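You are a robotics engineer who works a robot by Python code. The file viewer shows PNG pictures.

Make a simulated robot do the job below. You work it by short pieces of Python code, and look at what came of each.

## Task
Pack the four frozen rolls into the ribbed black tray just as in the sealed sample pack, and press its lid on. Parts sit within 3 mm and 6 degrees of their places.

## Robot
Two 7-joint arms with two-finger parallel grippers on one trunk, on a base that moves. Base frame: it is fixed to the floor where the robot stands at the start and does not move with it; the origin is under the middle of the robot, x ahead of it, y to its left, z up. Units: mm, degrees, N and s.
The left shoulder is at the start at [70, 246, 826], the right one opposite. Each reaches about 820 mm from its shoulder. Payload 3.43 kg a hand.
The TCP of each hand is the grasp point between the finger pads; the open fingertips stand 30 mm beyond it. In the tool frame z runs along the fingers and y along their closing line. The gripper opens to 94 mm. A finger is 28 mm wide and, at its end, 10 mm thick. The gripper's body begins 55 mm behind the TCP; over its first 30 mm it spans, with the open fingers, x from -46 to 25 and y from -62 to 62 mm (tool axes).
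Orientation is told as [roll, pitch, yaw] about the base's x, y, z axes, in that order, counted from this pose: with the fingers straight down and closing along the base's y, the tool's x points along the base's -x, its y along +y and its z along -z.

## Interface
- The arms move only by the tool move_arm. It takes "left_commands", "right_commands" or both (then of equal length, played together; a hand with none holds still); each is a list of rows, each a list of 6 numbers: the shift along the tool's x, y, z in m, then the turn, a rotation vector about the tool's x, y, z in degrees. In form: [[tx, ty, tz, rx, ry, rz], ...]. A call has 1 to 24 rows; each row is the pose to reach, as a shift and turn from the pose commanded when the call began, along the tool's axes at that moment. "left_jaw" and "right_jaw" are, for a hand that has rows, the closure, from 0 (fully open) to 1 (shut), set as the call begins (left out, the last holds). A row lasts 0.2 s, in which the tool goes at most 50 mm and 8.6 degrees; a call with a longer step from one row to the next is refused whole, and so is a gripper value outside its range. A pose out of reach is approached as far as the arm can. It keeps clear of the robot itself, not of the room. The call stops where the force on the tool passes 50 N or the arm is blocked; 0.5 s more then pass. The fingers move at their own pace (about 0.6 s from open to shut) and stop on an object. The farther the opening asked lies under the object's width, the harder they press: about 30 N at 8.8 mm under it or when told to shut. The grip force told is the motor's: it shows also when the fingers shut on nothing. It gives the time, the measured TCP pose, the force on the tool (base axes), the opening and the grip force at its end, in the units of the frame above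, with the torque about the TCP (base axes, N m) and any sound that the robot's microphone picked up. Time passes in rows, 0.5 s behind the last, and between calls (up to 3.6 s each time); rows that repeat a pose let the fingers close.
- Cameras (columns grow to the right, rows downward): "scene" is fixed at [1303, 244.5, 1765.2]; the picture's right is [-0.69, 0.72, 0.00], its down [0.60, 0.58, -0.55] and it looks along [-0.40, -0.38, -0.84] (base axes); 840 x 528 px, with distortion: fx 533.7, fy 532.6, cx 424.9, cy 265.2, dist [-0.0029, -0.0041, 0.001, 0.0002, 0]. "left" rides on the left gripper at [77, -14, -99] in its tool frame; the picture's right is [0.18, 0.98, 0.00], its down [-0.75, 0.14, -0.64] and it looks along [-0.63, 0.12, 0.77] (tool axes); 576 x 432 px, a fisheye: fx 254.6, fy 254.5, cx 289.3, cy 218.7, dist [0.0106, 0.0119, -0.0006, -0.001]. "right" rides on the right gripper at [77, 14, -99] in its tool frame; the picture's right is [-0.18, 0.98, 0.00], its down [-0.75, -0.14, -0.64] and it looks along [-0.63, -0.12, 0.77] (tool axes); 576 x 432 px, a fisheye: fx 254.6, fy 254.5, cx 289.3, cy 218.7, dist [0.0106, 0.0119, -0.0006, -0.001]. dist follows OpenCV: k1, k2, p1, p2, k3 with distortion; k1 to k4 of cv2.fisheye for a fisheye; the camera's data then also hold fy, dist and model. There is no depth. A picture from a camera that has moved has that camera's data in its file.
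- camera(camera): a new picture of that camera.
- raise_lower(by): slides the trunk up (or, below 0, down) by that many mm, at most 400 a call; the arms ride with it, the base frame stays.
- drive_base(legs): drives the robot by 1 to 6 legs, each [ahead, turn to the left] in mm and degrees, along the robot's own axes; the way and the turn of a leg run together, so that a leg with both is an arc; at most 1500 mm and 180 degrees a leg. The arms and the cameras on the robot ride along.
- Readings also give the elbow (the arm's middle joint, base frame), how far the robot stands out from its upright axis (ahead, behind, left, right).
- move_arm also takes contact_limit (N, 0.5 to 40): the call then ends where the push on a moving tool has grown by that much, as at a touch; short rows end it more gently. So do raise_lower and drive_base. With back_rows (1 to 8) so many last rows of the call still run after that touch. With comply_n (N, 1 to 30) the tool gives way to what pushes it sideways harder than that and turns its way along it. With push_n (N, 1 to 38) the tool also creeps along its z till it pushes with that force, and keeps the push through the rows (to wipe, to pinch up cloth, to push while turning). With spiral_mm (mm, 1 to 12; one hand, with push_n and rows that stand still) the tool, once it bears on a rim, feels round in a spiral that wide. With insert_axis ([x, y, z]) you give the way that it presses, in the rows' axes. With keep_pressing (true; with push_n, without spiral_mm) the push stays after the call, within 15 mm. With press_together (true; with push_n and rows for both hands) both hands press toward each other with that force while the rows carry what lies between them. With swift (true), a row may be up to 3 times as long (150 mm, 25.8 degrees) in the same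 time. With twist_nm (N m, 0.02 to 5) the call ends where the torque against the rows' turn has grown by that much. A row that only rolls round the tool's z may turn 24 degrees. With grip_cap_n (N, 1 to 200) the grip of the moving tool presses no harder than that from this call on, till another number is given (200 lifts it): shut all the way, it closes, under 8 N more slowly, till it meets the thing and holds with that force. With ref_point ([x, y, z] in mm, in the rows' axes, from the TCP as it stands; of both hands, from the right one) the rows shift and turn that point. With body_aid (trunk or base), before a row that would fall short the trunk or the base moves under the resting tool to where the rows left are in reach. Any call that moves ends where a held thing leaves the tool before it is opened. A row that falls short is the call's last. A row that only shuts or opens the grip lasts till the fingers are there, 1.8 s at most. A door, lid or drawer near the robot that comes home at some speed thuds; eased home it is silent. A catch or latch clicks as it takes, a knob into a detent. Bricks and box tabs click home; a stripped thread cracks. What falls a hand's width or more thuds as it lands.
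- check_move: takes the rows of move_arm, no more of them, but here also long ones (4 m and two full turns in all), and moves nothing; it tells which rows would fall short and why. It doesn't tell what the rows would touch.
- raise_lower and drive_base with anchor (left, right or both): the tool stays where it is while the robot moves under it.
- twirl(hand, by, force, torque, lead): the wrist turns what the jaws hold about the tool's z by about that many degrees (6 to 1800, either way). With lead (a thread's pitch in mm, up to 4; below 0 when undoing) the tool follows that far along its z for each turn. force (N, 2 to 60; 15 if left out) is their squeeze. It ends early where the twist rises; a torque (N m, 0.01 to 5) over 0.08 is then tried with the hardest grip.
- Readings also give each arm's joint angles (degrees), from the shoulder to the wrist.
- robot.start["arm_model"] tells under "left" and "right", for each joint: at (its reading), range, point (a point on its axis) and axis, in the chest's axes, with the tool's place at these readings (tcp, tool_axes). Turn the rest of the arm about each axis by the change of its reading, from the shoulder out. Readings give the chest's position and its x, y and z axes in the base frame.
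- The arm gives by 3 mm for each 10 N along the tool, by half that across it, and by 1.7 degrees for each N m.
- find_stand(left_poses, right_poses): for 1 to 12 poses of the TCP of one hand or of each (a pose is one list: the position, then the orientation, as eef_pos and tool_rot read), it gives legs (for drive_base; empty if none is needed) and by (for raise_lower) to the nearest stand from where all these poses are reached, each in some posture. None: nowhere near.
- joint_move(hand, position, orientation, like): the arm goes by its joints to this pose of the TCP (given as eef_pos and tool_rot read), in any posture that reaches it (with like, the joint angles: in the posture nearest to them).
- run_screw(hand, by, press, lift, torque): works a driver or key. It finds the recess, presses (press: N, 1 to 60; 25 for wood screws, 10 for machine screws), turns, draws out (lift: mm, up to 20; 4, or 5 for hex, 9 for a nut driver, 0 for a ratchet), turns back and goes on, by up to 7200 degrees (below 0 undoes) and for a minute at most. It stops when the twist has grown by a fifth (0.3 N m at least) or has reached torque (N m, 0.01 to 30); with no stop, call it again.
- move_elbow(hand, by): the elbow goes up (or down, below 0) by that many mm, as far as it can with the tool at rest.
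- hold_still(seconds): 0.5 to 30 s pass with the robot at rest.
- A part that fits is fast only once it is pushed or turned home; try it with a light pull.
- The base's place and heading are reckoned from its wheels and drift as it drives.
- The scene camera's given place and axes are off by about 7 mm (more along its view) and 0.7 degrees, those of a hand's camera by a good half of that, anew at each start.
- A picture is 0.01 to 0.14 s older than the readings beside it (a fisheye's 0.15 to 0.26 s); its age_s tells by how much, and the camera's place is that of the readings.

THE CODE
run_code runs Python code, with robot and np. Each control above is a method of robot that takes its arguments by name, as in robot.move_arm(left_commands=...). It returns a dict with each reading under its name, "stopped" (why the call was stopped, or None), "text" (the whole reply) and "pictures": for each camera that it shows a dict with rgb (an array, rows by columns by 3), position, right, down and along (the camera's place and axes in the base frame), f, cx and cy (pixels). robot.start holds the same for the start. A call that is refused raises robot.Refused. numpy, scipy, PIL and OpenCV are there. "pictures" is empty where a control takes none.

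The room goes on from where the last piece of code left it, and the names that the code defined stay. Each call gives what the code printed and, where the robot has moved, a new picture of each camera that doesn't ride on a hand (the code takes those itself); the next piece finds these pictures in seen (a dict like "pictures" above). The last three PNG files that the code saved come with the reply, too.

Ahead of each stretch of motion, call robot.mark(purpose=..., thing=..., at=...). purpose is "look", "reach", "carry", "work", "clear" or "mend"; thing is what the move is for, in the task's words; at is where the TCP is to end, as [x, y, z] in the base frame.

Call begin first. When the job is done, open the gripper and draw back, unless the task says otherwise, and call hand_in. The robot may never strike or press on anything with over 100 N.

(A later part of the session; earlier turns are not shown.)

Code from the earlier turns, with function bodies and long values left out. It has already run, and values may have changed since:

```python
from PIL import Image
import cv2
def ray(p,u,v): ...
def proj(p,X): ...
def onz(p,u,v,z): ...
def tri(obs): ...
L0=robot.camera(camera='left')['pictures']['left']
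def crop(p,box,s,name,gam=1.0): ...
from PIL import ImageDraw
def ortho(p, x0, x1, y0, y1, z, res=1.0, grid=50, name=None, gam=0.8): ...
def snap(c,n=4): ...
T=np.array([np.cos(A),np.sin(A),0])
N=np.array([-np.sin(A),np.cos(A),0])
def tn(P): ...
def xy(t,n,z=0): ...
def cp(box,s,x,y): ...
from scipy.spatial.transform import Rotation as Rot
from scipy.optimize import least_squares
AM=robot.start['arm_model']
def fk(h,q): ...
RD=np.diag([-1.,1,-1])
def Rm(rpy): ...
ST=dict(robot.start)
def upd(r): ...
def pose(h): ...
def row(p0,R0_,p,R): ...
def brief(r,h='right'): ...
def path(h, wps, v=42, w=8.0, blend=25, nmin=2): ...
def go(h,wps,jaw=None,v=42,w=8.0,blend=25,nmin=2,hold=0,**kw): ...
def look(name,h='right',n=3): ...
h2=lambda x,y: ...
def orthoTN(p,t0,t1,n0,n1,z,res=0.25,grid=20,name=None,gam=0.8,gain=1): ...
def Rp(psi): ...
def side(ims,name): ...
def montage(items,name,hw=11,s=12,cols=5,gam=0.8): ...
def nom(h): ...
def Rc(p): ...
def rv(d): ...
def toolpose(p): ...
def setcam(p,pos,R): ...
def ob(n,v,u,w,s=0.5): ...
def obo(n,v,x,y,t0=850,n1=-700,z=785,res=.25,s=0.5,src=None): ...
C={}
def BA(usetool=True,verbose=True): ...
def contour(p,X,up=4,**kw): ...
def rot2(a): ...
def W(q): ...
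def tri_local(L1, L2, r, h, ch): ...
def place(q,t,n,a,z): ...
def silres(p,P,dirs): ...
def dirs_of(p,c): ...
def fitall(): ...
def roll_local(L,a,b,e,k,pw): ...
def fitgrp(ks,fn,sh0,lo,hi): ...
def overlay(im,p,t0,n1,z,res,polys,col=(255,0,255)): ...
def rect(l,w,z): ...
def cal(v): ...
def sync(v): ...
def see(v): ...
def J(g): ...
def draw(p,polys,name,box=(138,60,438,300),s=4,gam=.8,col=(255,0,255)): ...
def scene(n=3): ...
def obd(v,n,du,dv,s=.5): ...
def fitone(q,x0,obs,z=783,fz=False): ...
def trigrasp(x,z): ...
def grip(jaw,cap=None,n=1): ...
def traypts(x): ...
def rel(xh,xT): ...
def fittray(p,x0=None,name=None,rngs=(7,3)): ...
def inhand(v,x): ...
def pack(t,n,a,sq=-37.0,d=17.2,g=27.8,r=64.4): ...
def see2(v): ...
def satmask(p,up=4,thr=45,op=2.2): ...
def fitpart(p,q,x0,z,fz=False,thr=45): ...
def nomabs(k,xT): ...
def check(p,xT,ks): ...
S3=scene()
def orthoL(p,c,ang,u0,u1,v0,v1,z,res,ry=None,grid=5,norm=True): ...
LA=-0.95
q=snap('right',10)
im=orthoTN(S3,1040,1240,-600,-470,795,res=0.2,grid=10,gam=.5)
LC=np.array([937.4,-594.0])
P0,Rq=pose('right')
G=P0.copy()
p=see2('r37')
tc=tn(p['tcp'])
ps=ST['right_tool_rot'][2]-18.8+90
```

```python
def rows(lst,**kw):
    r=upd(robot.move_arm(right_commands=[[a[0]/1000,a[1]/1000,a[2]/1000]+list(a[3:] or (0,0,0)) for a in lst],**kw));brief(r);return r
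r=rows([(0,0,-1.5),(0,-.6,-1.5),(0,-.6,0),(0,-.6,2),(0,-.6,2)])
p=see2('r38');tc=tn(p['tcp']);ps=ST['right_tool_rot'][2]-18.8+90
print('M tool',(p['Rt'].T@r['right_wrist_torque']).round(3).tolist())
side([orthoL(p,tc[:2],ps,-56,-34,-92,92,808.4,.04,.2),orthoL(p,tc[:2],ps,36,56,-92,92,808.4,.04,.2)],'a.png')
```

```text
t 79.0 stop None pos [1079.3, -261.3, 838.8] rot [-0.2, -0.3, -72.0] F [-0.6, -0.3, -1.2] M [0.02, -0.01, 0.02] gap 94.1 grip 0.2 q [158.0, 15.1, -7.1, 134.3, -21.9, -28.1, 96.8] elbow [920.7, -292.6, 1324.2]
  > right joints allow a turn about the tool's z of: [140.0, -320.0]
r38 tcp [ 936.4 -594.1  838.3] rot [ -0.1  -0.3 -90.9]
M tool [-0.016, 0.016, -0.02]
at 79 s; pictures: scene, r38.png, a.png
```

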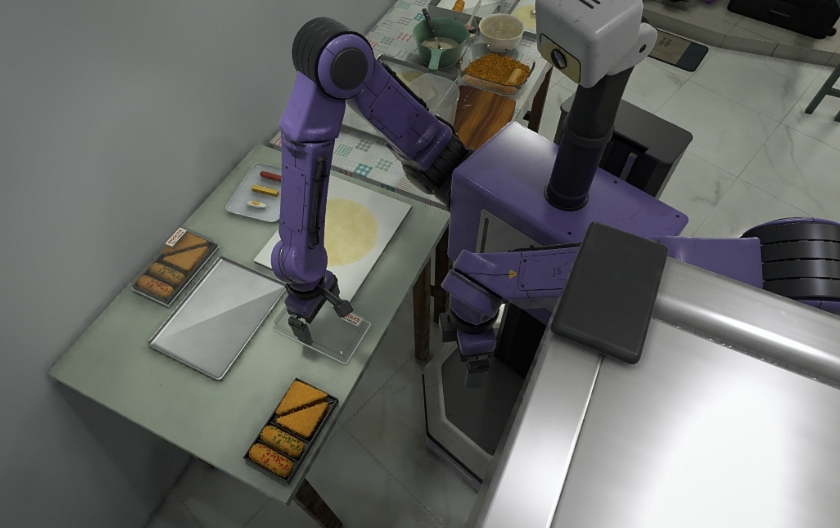

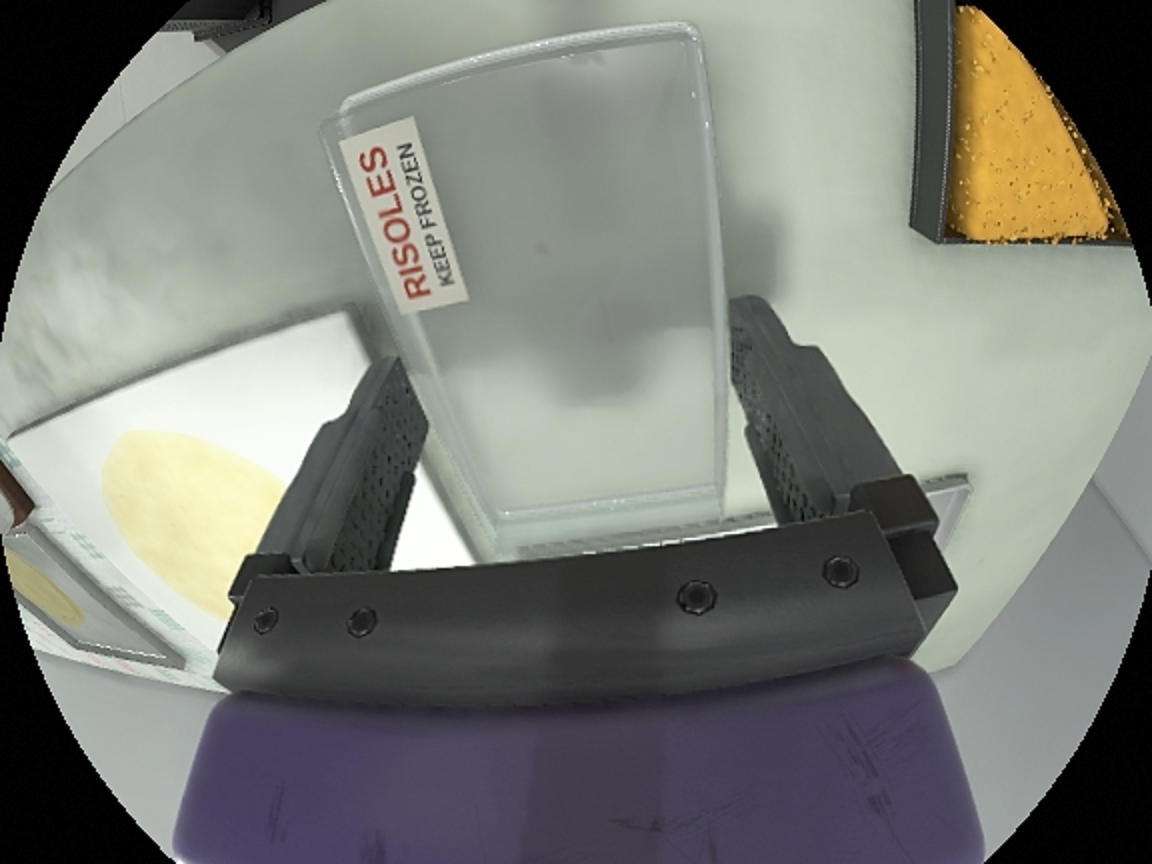

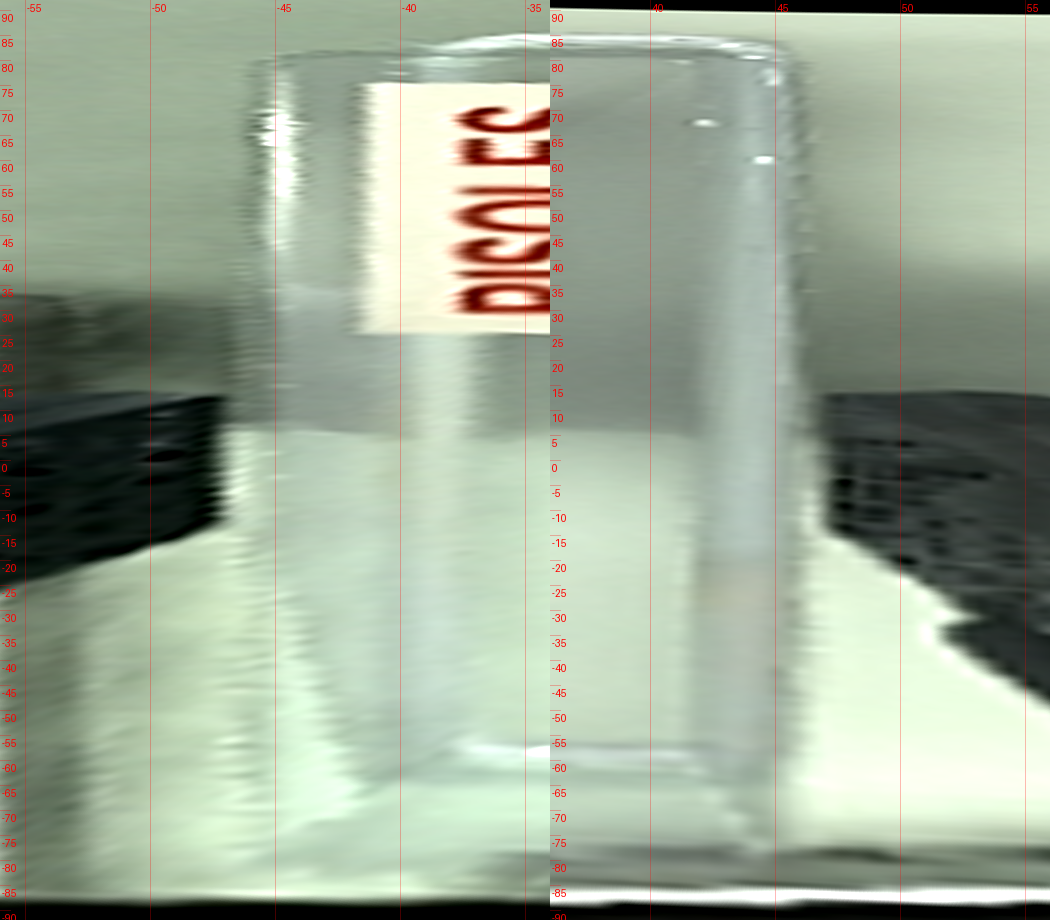

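```python
def lidlook(v,z=808.4):
    global p
    p=see2(v);tc=tn(p['tcp']);ps=ST['right_tool_rot'][2]-18.8+90
    print('F tool',(p['Rt'].T@ST['right_wrist_force']).round(2).tolist(),'M tool',(p['Rt'].T@ST['right_wrist_torque']).round(3).tolist())
    side([orthoL(p,tc[:2],ps,-56,-34,-92,92,z,.04,.2),orthoL(p,tc[:2],ps,36,56,-92,92,z,.04,.2)],'a.png')
r=rows([(0,0,1.5),(0,0,3),(0,0,3)])
lidlook('r39')
```

```text
t 79.9 stop None pos [1078.5, -260.4, 836.8] rot [-0.2, 0.0, -72.1] F [0.1, -0.8, 5.6] M [0.0, -0.02, -0.01] gap 94.1 grip 0.1 q [157.7, 15.5, -7.1, 134.0, -21.8, -28.2, 96.6] elbow [923.2, -291.1, 1318.8]
  > right joints allow a turn about the tool's z of: [140.0, -320.0]
r39 tcp [ 936.7 -594.1  837.1] rot [ -0.2   0.2 -90.9]
F tool [-0.78, -0.17, -5.6] M tool [-0.019, -0.006, 0.01]
at 80 s; pictures: scene, r39.png, a.png
```

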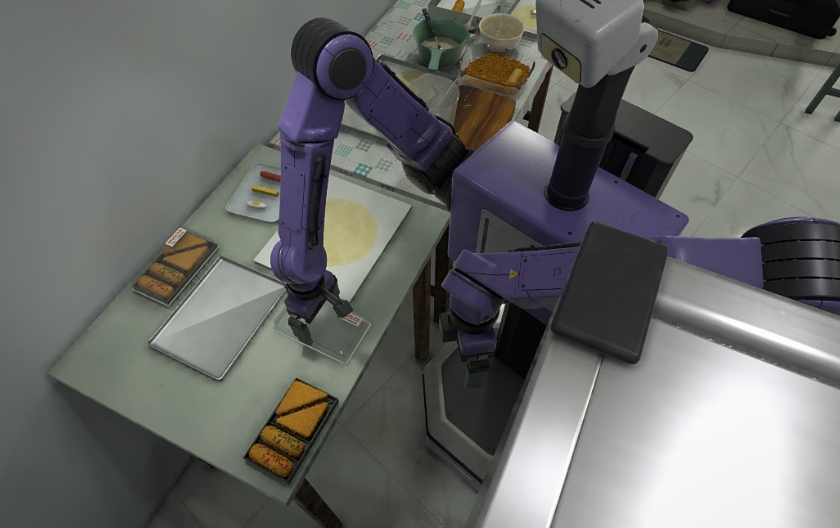

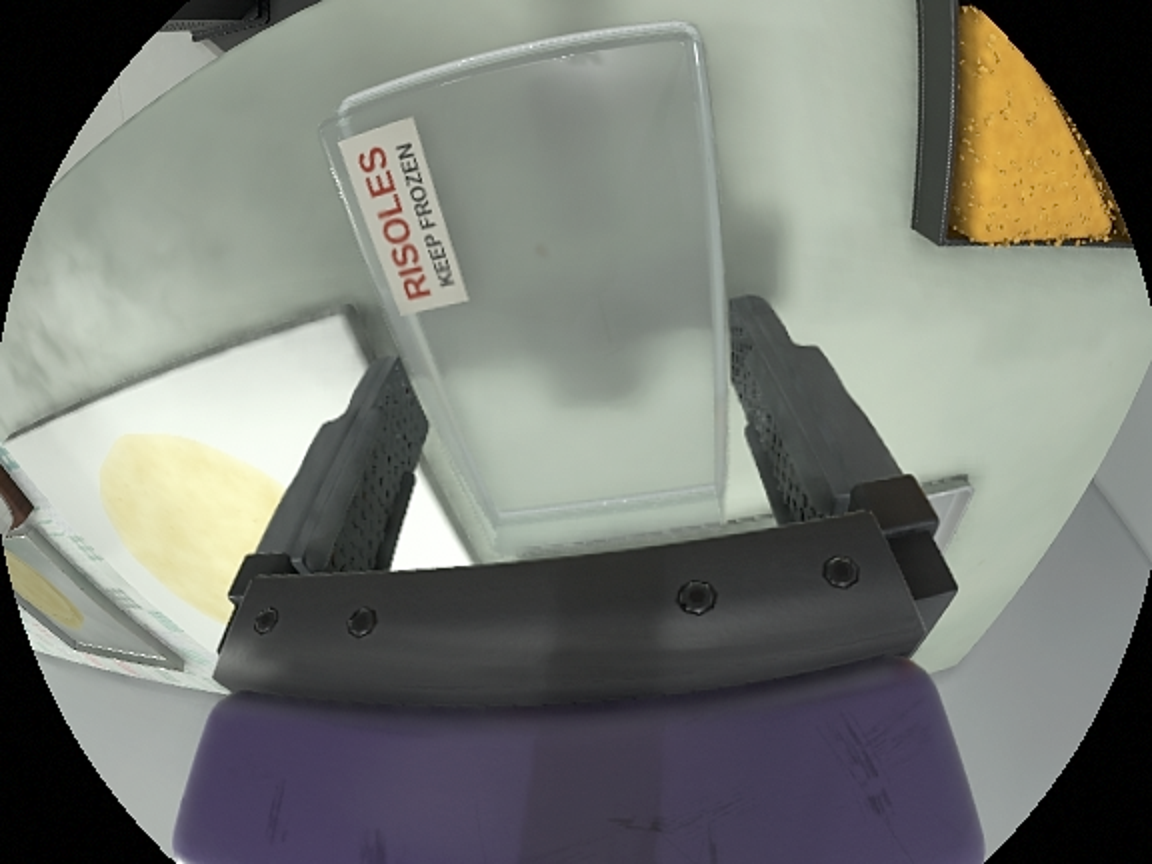

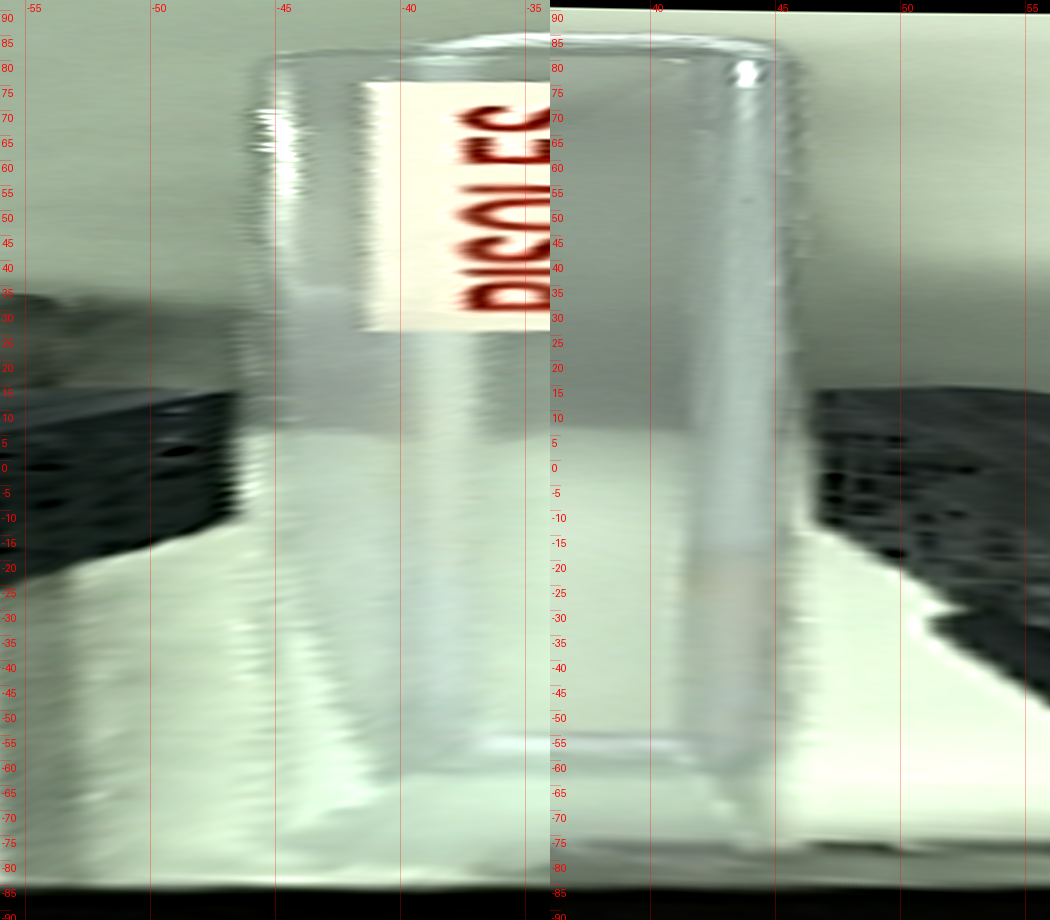

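```python
r=rows([(0,0,1.5),(0,0,3),(0,0,4.5),(0,0,4.5)])
lidlook('r40')
```

```text
t 80.8 stop None pos [1077.7, -260.4, 837.5] rot [0.0, -0.1, -72.0] F [0.1, -1.2, 13.7] M [-0.03, 0.02, -0.11] gap 94.2 grip 0.3 q [157.3, 15.3, -7.2, 134.1, -22.1, -27.4, 96.5] elbow [923.9, -293.0, 1321.6]
  > right joints allow a turn about the tool's z of: [140.0, -320.0]
r40 tcp [ 936.5 -594.3  836.6] rot [  0.   -0.2 -90.8]
F tool [-1.21, -0.27, -13.7] M tool [0.029, -0.022, 0.11]
at 81 s; pictures: scene, r40.png, a.png
```

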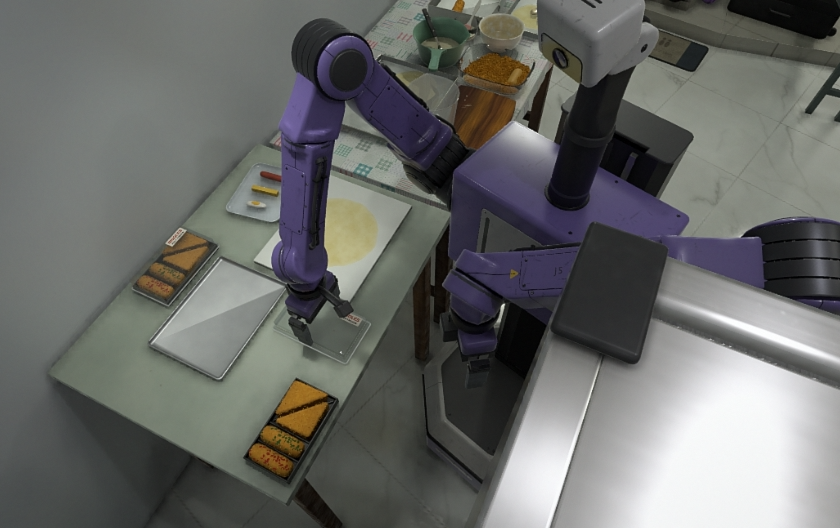

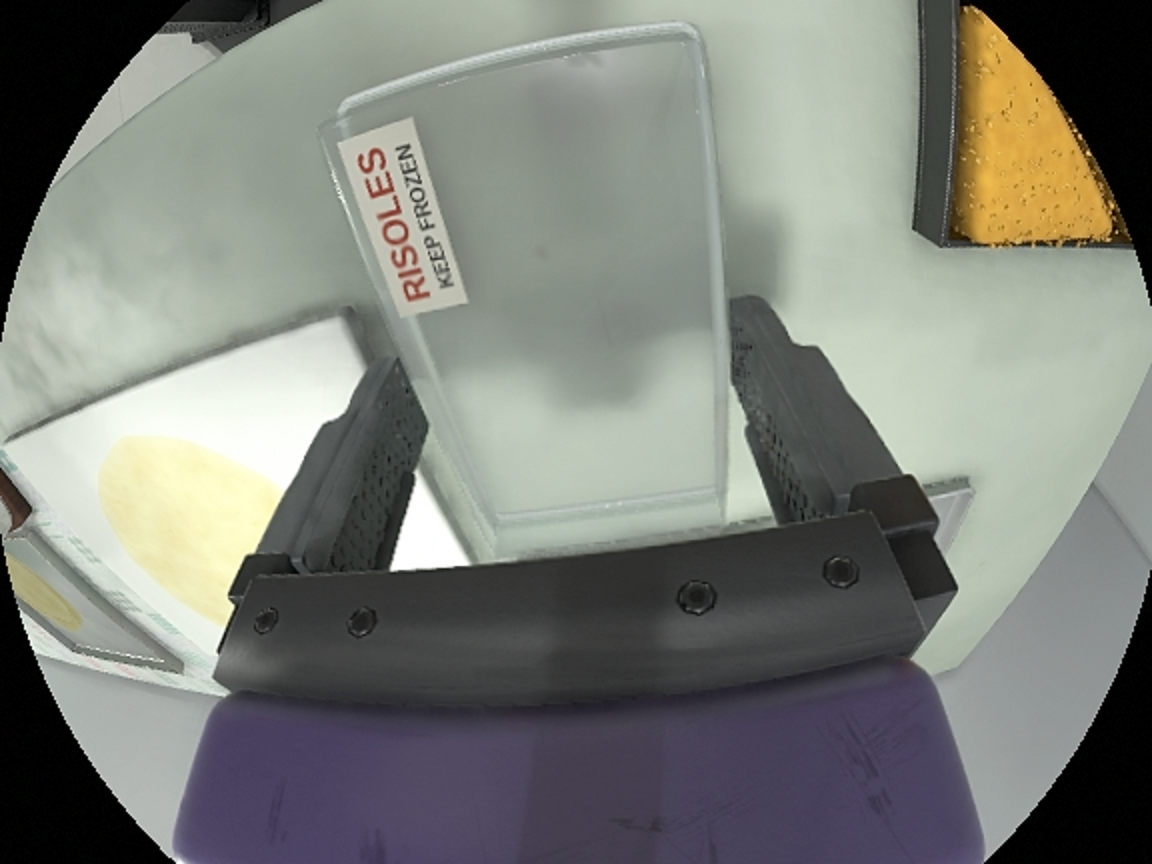

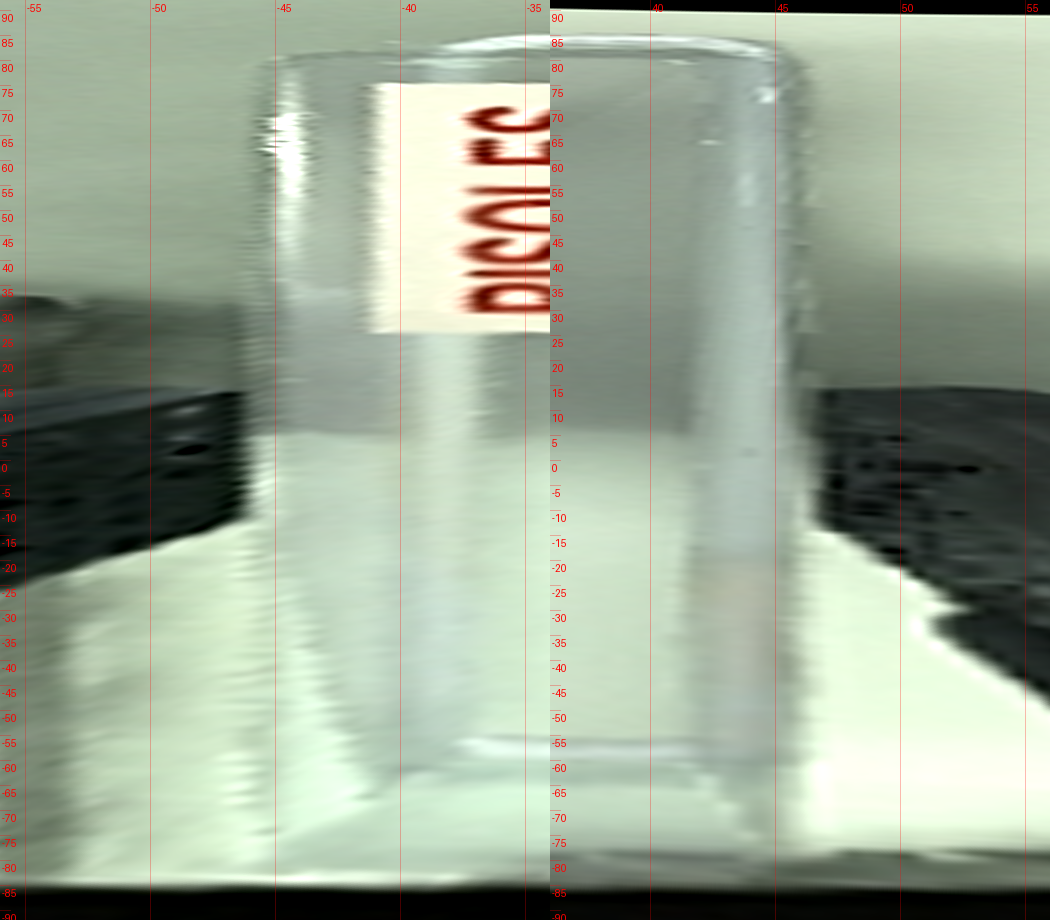

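```python
def track(a,b,pts,win=21):
    g=lambda p:cv2.cvtColor(p['rgb'],cv2.COLOR_RGB2GRAY)
    A_,B_=g(a).astype(float),g(b).astype(float);B_=np.clip(B_*A_[20:250,100:500].mean()/B_[20:250,100:500].mean(),0,255)
    q,st,_=cv2.calcOpticalFlowPyrLK(A_.astype(np.uint8),B_.astype(np.uint8),np.float32(pts).reshape(-1,1,2),None,winSize=(win,win),maxLevel=1,criteria=(3,50,.001))
    return q.reshape(-1,2)
p=see2('r41')
a=C['r37'];pl=[(185,80),(190,100),(197,120),(205,142),(205,78),(212,105),(222,138)]
X=np.array([onz(a,u,v,808.4) for u,v in pl])
pt_=[(271,124),(172,155),(458,113),(482,243),(490,60),(500,100),(540,110),(55,240),(90,330)];zt=[779,788.7,779,790,808,808,808,789,790]
Xt=np.array([onz(a,u,v,z) for (u,v),z in zip(pt_,zt)])
for v in['r38','r39','r40','r41']:
    q=track(a,C[v],pt_);f=lambda x:np.r_[(proj(setcam(a,a['position']+x[:3],rv(x[3:])@Rc(a)),Xt)-q).ravel(),x[3:]*.2]
    s=least_squares(f,np.zeros(6),loss='soft_l1',f_scale=.2);cam=setcam(a,a['position']+s.x[:3],rv(s.x[3:])@Rc(a))
    tip=a['tcp']-[0,0,30];dt=a['position']+s.x[:3]+rv(s.x[3:])@(tip-a['position'])-tip
    q2=track(a,C[v],pl,15);s2=least_squares(lambda x:(proj(cam,X+x)-q2).ravel(),np.zeros(3))
    print(v,'tip move',tn(dt).round(2).tolist(),'rot',s.x[3:].round(2).tolist(),np.std(s.fun).round(2),'lid move',tn(s2.x).round(2).tolist(),np.std(s2.fun).round(2))
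# side profile of the lid's far corner, on the diagonal plane
def planeview(p,O,U,u0,u1,z0,z1,res):
    us=np.arange(u0,u1,res);zs=np.arange(z1,z0,-res);a,b=np.meshgrid(us,zs)
    uv=proj(p,O+a.reshape(-1,1)*U+b.reshape(-1,1)*[0,0,1]).astype(np.float32)
    im=cv2.remap(p['rgb'].astype(np.float32),uv[:,0].reshape(a.shape),uv[:,1].reshape(a.shape),cv2.INTER_CUBIC)
    lo,hi=np.percentile(im,[8,99]);im=Image.fromarray((255*np.clip((im-lo)/(hi-lo),0,1)).astype(np.uint8));d=ImageDraw.Draw(im,'RGBA')
    for x in np.arange(np.ceil(u0/5)*5,u1,5): d.line([((x-u0)/res,0),((x-u0)/res,im.height)],fill=(255,0,0,60));d.text(((x-u0)/res+2,2),str(int(x)),fill=(255,0,0,255))
    for z in np.arange(np.ceil(z0/5)*5,z1,5): d.line([(0,(z1-z)/res),(im.width,(z1-z)/res)],fill=(255,0,0,60));d.text((2,(z1-z)/res+2),str(int(z)),fill=(255,0,0,255))
    return im
U=xy(np.cos(np.radians(-.95)),np.sin(np.radians(-.95)))
side([planeview(C[v],xy(937.4-1.3,-594-82),U,30,60,770,815,.06) for v in['r19','r8']],'a.png')
```

```text
r41 tcp [ 936.6 -594.4  836.3] rot [  0.   -0.2 -90.8]
r38 tip move [-0.31, 0.21, 0.3] rot [0.03, -0.01, -0.02] 0.1 lid move [-0.27, 0.22, 0.31] 0.01
r39 tip move [-0.12, 0.23, -1.5] rot [-0.04, -0.1, -0.03] 0.17 lid move [-0.07, 0.21, -1.2] 0.01
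r40 tip move [-0.17, 0.35, -2.6] rot [0.24, -0.16, -0.02] 0.14 lid move [-0.05, 0.26, -1.22] 0.03
r41 tip move [-0.17, 0.34, -2.6] rot [0.24, -0.15, -0.02] 0.13 lid move [-0.04, 0.26, -1.21] 0.03
at 81 s; pictures: r41.png, a.png
```

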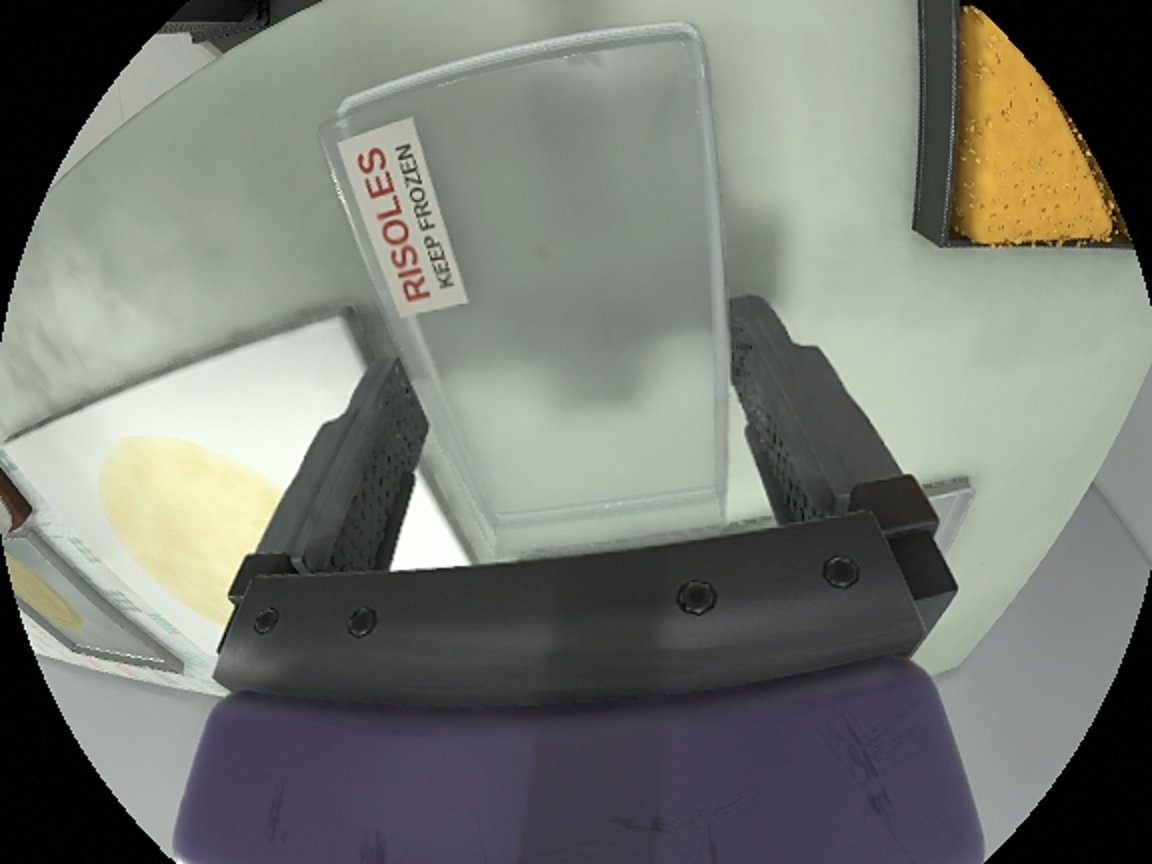

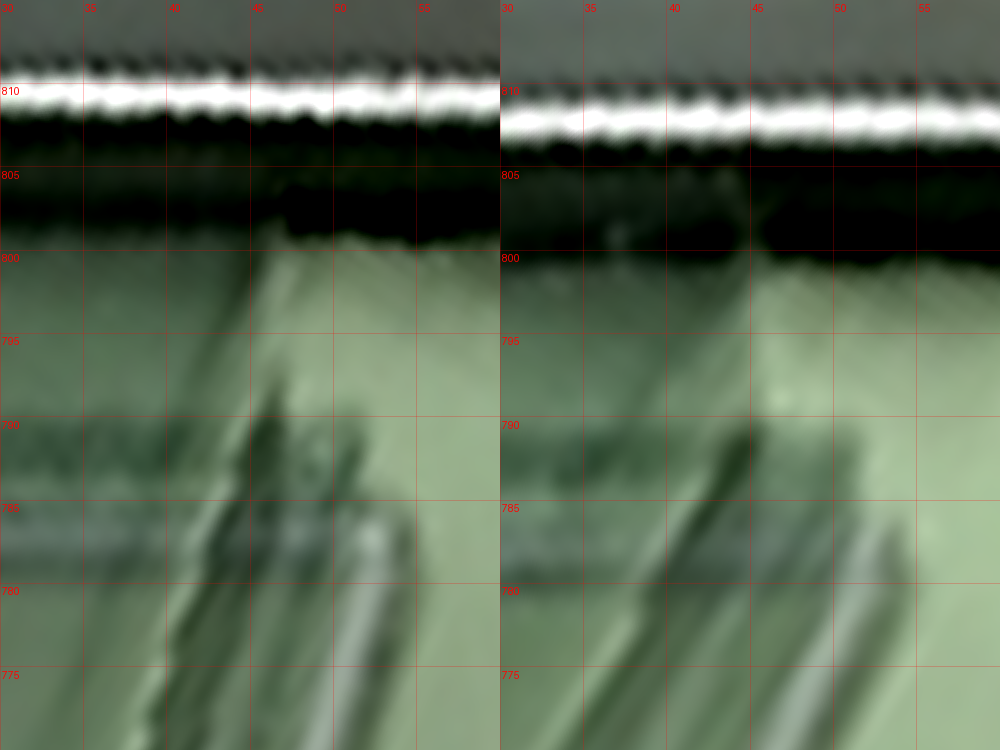

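```python
look('l2','left');l2=cal('l2')
# vertical fridge edges: bearings from two cameras
def bearing(p,uvs):
    o=[]
    for u,v in uvs:
        a,d=ray(p,*h2(u,v));o.append(np.degrees(np.arctan2(d@N,d@T)))
    print(tn(a),np.round(o,1))
bearing(C['l1'],[(660,150),(740,225),(1000,640),(822,340),(900,338),(1080,595),(830,222),(1000,385),(1100,500)])
bearing(C['r1'],[(760,63),(900,70),(1040,103),(800,34),(990,28),(900,88),(830,285),(1040,560)])
bearing(C['r26'],[(785,44),(1015,55),(1000,40),(790,322),(960,640)])
bearing(L0,[(518,330),(500,430),(484,520)])
crop(l2,(280,0,576,432),3,'a.png',.7);crop(C['r1'],(310,0,576,330),4,'b.png',.8)
print({k:ST[k] for k in ST if k.startswith(('left','chest'))})
```

```text
[ 895.6 -213.9 1105.6] [ 6.2  6.4  2.8  3.3 13.5 12.2 21.4 19.2 19.3]
[ 965.2 -534.6 1175.9] [73.  73.  71.8 80.8 80.9 69.7 29.2 28.6]
[1097.  -511.1  942.7] [93.6 92.5 94.4 33.1 32. ]
[ 508.    38.8 1101.1] [-22.7 -22.2 -22.2]
{'left_eef_pos': [990.4, 47.1, 1003.5], 'left_tool_rot': [0.0, -0.2, -36.6], 'left_wrist_force': [0.4, -0.3, -0.2], 'left_wrist_torque': [0.0, -0.03, -0.02], 'left_finger_gap': 94.1, 'left_finger_force': 0.1, 'left_joint angles': [163.9, 11.6, 56.1, 124.8, -5.0, -67.7, 46.3], 'left_elbow': [852.3, 309.5, 1349.6], 'chest position': [700.6, 22.0, 1075.5], 'chest axes': [[0.9984, 0.0567, 0.0011], [-0.0567, 0.9984, -0.0006], [-0.0011, 0.0006, 1.0]], "left joints allow a turn about the tool's z of": [310.0, -130.0], 'left_mean force': [0.07, 0.15, -0.05]}
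at 81 s; pictures: l2.png, a.png, b.png
```

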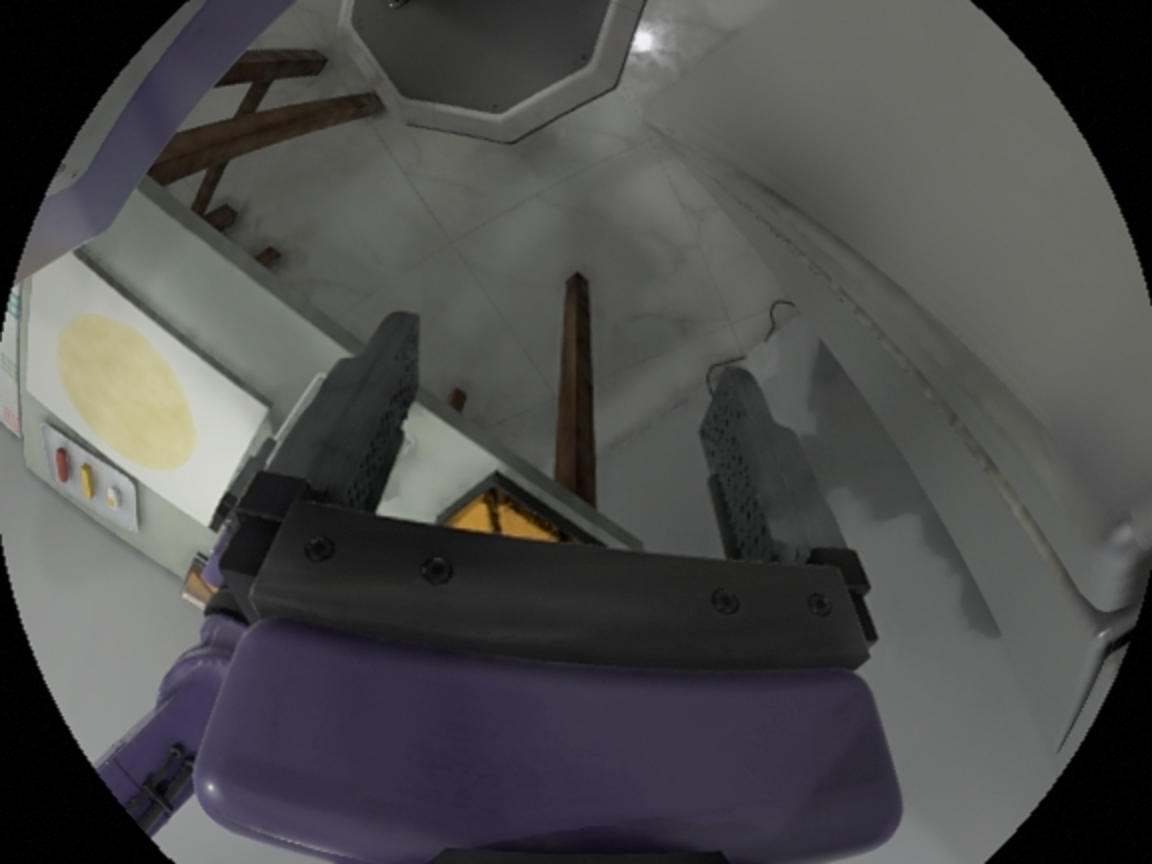

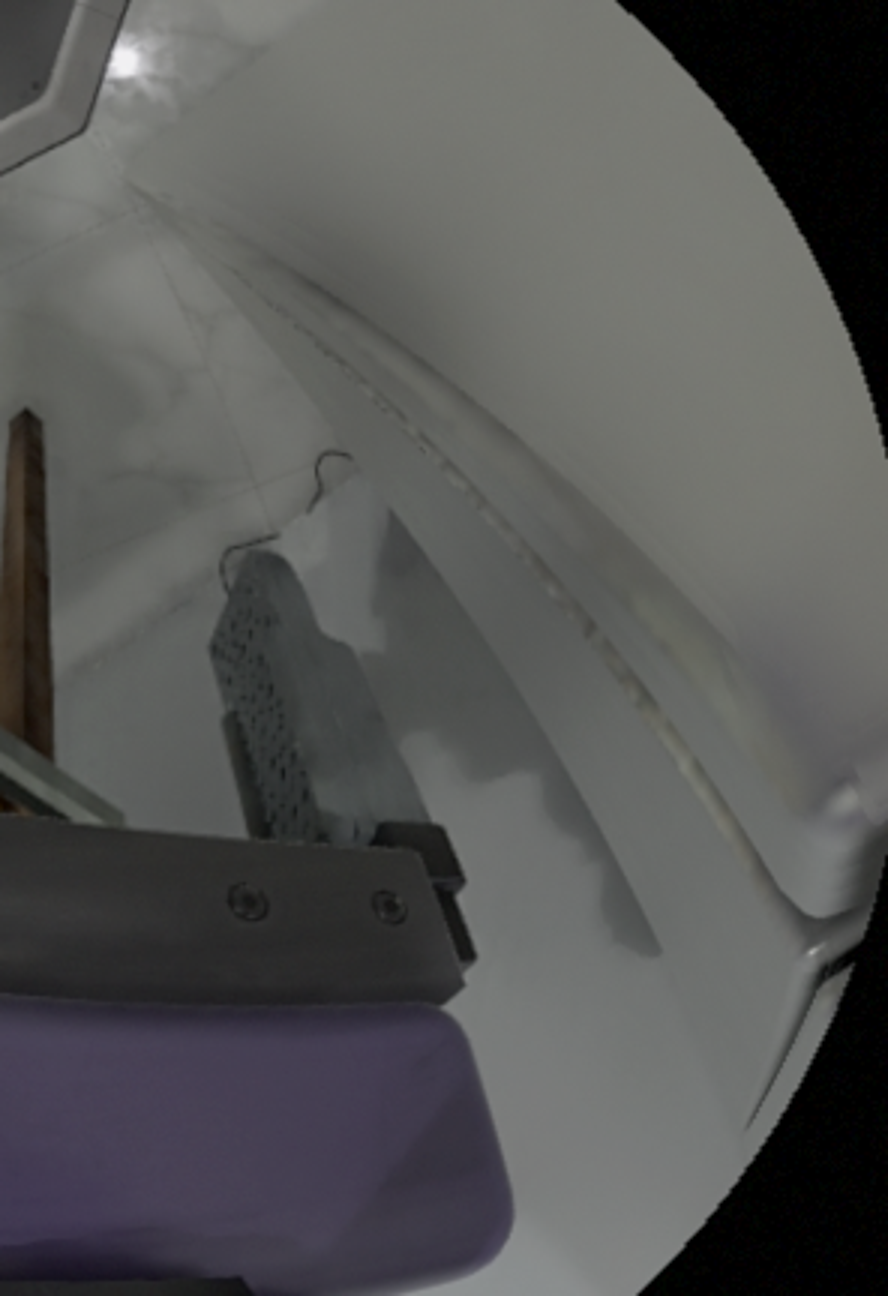

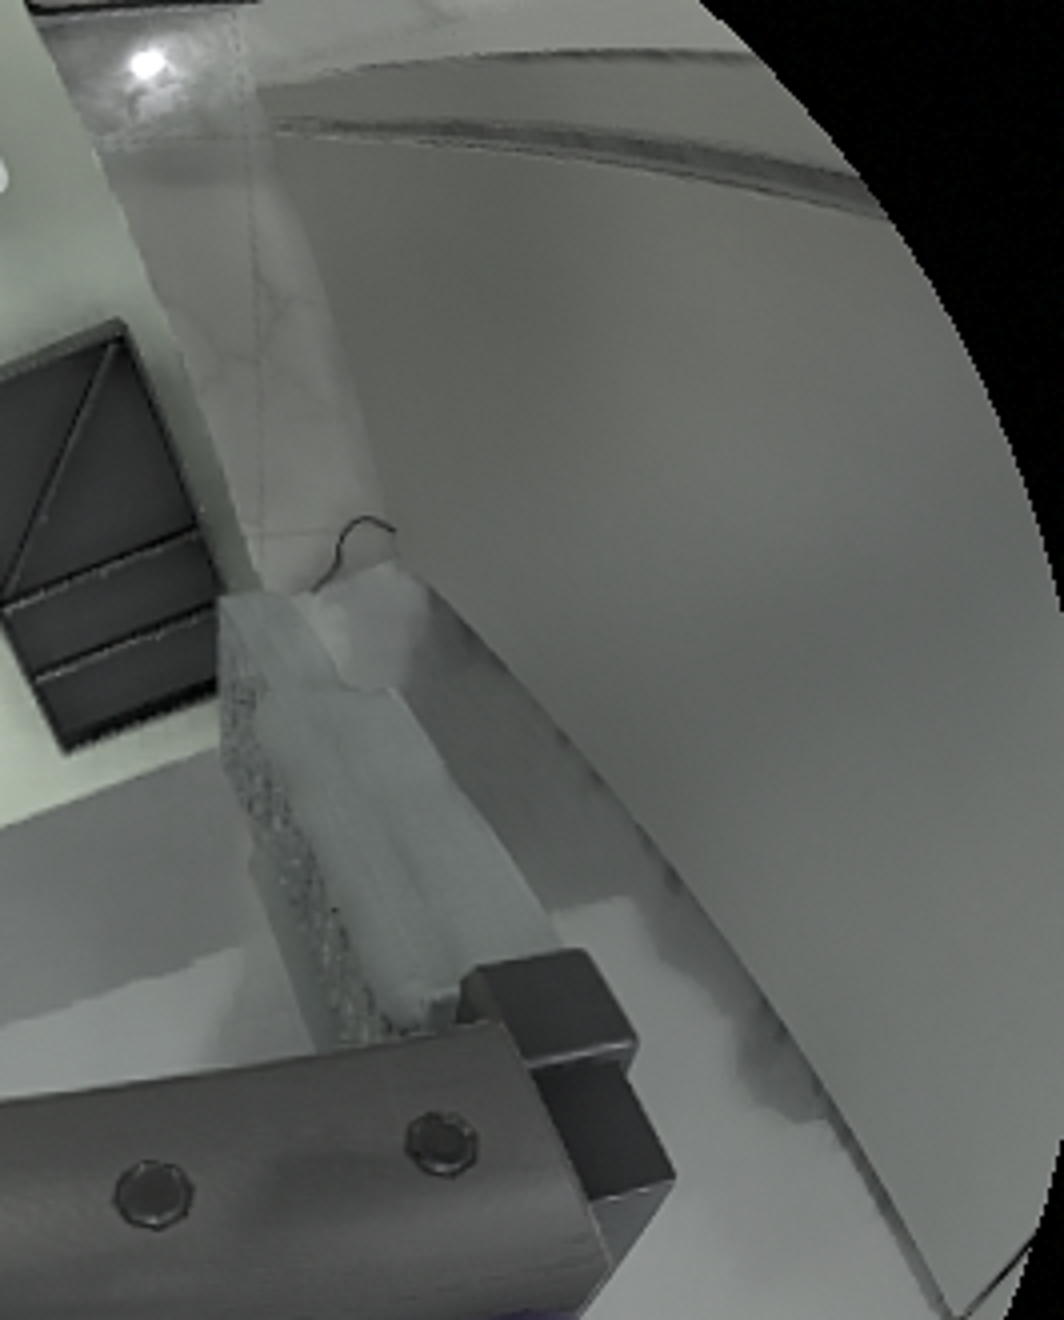

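```python
def chestpose(back=0,dz=0,turn=0):
    hd=np.radians(3.3);c=np.array([700.6,22,1075.5])-back*np.array([np.cos(hd),np.sin(hd),0])+[0,0,dz]
    return c,Rot.from_euler('z',3.3+turn,degrees=True).as_matrix()
def fkw(h,q,ch):
    p_,R_,pts=fk(h,q);return ch[0]+ch[1]@p_,ch[1]@R_,ch[0]+pts@ch[1].T
def fr(P): q=tn(P);return np.hypot(max(1020-q[0],0),max(-178-q[1],0))
def clear(pts,tip):
    el=(pts[3]);m=fr(el)-78
    for a,b,r_ in[(pts[1],el,50),(el,pts[5],52),(pts[5],tip,60)]:
        m=min(m,min(fr(a+f*(b-a))-r_ for f in np.linspace(0,1,10)))
    return m
def Rleft(az,e): return Rot.from_euler('z',az+18.8,degrees=True).as_matrix()@Rot.from_euler('y',-(90-e),degrees=True).as_matrix()@RD
rngL=np.array(AM['left']['range'])
def ik(h,P,R,q0,ch,q2=None):
    rg=np.array(AM[h]['range'])
    def f(q):
        p_,R_,_=fkw(h,q,ch);return np.r_[p_-P,3*np.degrees(Rot.from_matrix(R_@R.T).as_rotvec()),(q-q0)*.003,0 if q2 is None else (q[1]-q2)*.3]
    s=least_squares(f,np.clip(q0,rg[:,0]+3,rg[:,1]-3),bounds=(rg[:,0]+2,rg[:,1]-2),max_nfev=40);return s.x,np.linalg.norm(s.fun[:6])
qL=np.array(ST['left_joint angles'])
for back in[0,80]:
  for dz in[-100,-170]:
    ch=chestpose(back,dz)
    for az,e in[(-45,35),(-45,50),(-65,45)]:
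        R=Rleft(az,e);tip=xy(1085,-500,826);P=tip-30*R[:,2];o=[]
        for q2 in[-18,-5,10]:
            q,err=ik('left',P,R,qL,ch,q2);pts=fkw('left',q,ch)[2];o.append((round(err),q.round().astype(int).tolist(),round(clear(pts,tip))))
        print(back,dz,az,e,o)
```

```text
0 -100 -45 35 [(0, [147, -18, 51, 108, -115, -39, 139], 12), (0, [127, -5, 61, 108, -113, -58, 126], -76), (0, [89, 6, 87, 108, -120, -88, 108], -78)]
0 -100 -45 50 [(0, [148, -18, 50, 99, -69, -29, 90], 16), (0, [128, -5, 64, 99, -85, -54, 99], -74), (0, [94, 3, 90, 99, -98, -89, 98], -78)]
0 -100 -65 45 [(0, [152, -18, 42, 104, 16, 2, -24], 25), (0, [138, -5, 51, 104, 72, 20, -105], -46), (0, [110, 10, 74, 104, 52, 51, -131], -78)]
0 -170 -45 35 [(0, [162, -18, 51, 107, -99, -25, 124], 72), (0, [143, -5, 61, 107, -100, -48, 118], -26), (0, [101, 6, 90, 108, -108, -88, 106], -78)]
0 -170 -45 50 [(0, [160, -18, 49, 97, -37, -29, 63], 60), (0, [140, -5, 63, 97, -67, -50, 86], -33), (0, [107, 3, 90, 97, -85, -86, 95], -78)]
0 -170 -65 45 [(0, [164, -18, 41, 103, 36, -11, -32], 44), (0, [150, -5, 51, 103, -56, -17, 49], -3), (0, [122, 10, 74, 103, -85, -49, 68], -78)]
80 -100 -45 35 [(0, [139, -18, 44, 94, 50, 30, -68], 58), (0, [123, -5, 57, 94, 42, 47, -91], -11), (0, [93, 6, 83, 94, 20, 71, -123], -65)]
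80 -100 -45 50 [(0, [137, -18, 45, 83, -58, -30, 70], 54), (0, [119, -5, 63, 83, -81, -52, 82], -18), (0, [93, 1, 90, 83, -98, -79, 82], -58)]
80 -100 -65 45 [(0, [141, -18, 35, 88, 10, -8, -22], 38), (0, [129, -5, 49, 88, -71, -19, 48], -2), (0, [99, 9, 81, 88, -95, -53, 55], -66)]
80 -170 -45 35 [(0, [150, -18, 44, 94, -94, -21, 107], 83), (0, [134, -5, 57, 94, -99, -41, 103], 21), (0, [100, 6, 88, 94, -110, -74, 92], -61)]
80 -170 -45 50 [(0, [146, -18, 44, 81, -34, -34, 53], 71), (0, [128, -5, 64, 81, -66, -54, 73], 5), (0, [104, 1, 90, 81, -86, -80, 80], -49)]
80 -170 -65 45 [(0, [150, -18, 35, 86, 23, -18, -24], 51), (0, [138, -5, 49, 86, -41, -23, 27], 11), (0, [111, 8, 80, 86, -80, -53, 51], -52)]
at 81 s; pictures: none, as the robot has not moved
```

```python
r=rows([(0,0,-2),(0,0,-4),(0,0,-5),(0,0,-5)],right_jaw=1.0,grip_cap_n=14)
lidlook('r42')
def lidrel(v,ref='r37'):
    a=C[ref];q=track(a,C[v],pl,15)
    s=least_squares(lambda x:(proj(a,X+x)-q).ravel(),np.zeros(3));print(v,'lid in tool vs',ref,(a['Rt'].T@s.x).round(2).tolist(),np.std(s.fun).round(2))
XL=X.copy()
lidrel('r41');lidrel('r42')
```

```text
t 81.8 stop None pos [1078.1, -260.7, 834.9] rot [0.0, 0.1, -72.1] F [0.1, 0.1, 0.9] M [0.0, -0.02, 0.03] gap 94.1 grip 14.7 q [157.6, 15.5, -7.4, 134.3, -22.0, -27.5, 96.2] elbow [923.4, -295.2, 1323.0]
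  > right joints allow a turn about the tool's z of: [140.0, -320.0]
r42 tcp [ 936.1 -595.2  835.8] rot [  0.    0.2 -90.9]
F tool [0.07, 0.13, -0.9] M tool [-0.019, -0.006, -0.03]
r41 lid in tool vs r37 [-0.08, 0.15, -1.44] 0.04
r42 lid in tool vs r37 [-0.19, 0.1, -2.13] 0.03
at 82 s; pictures: scene, r42.png, a.png
```

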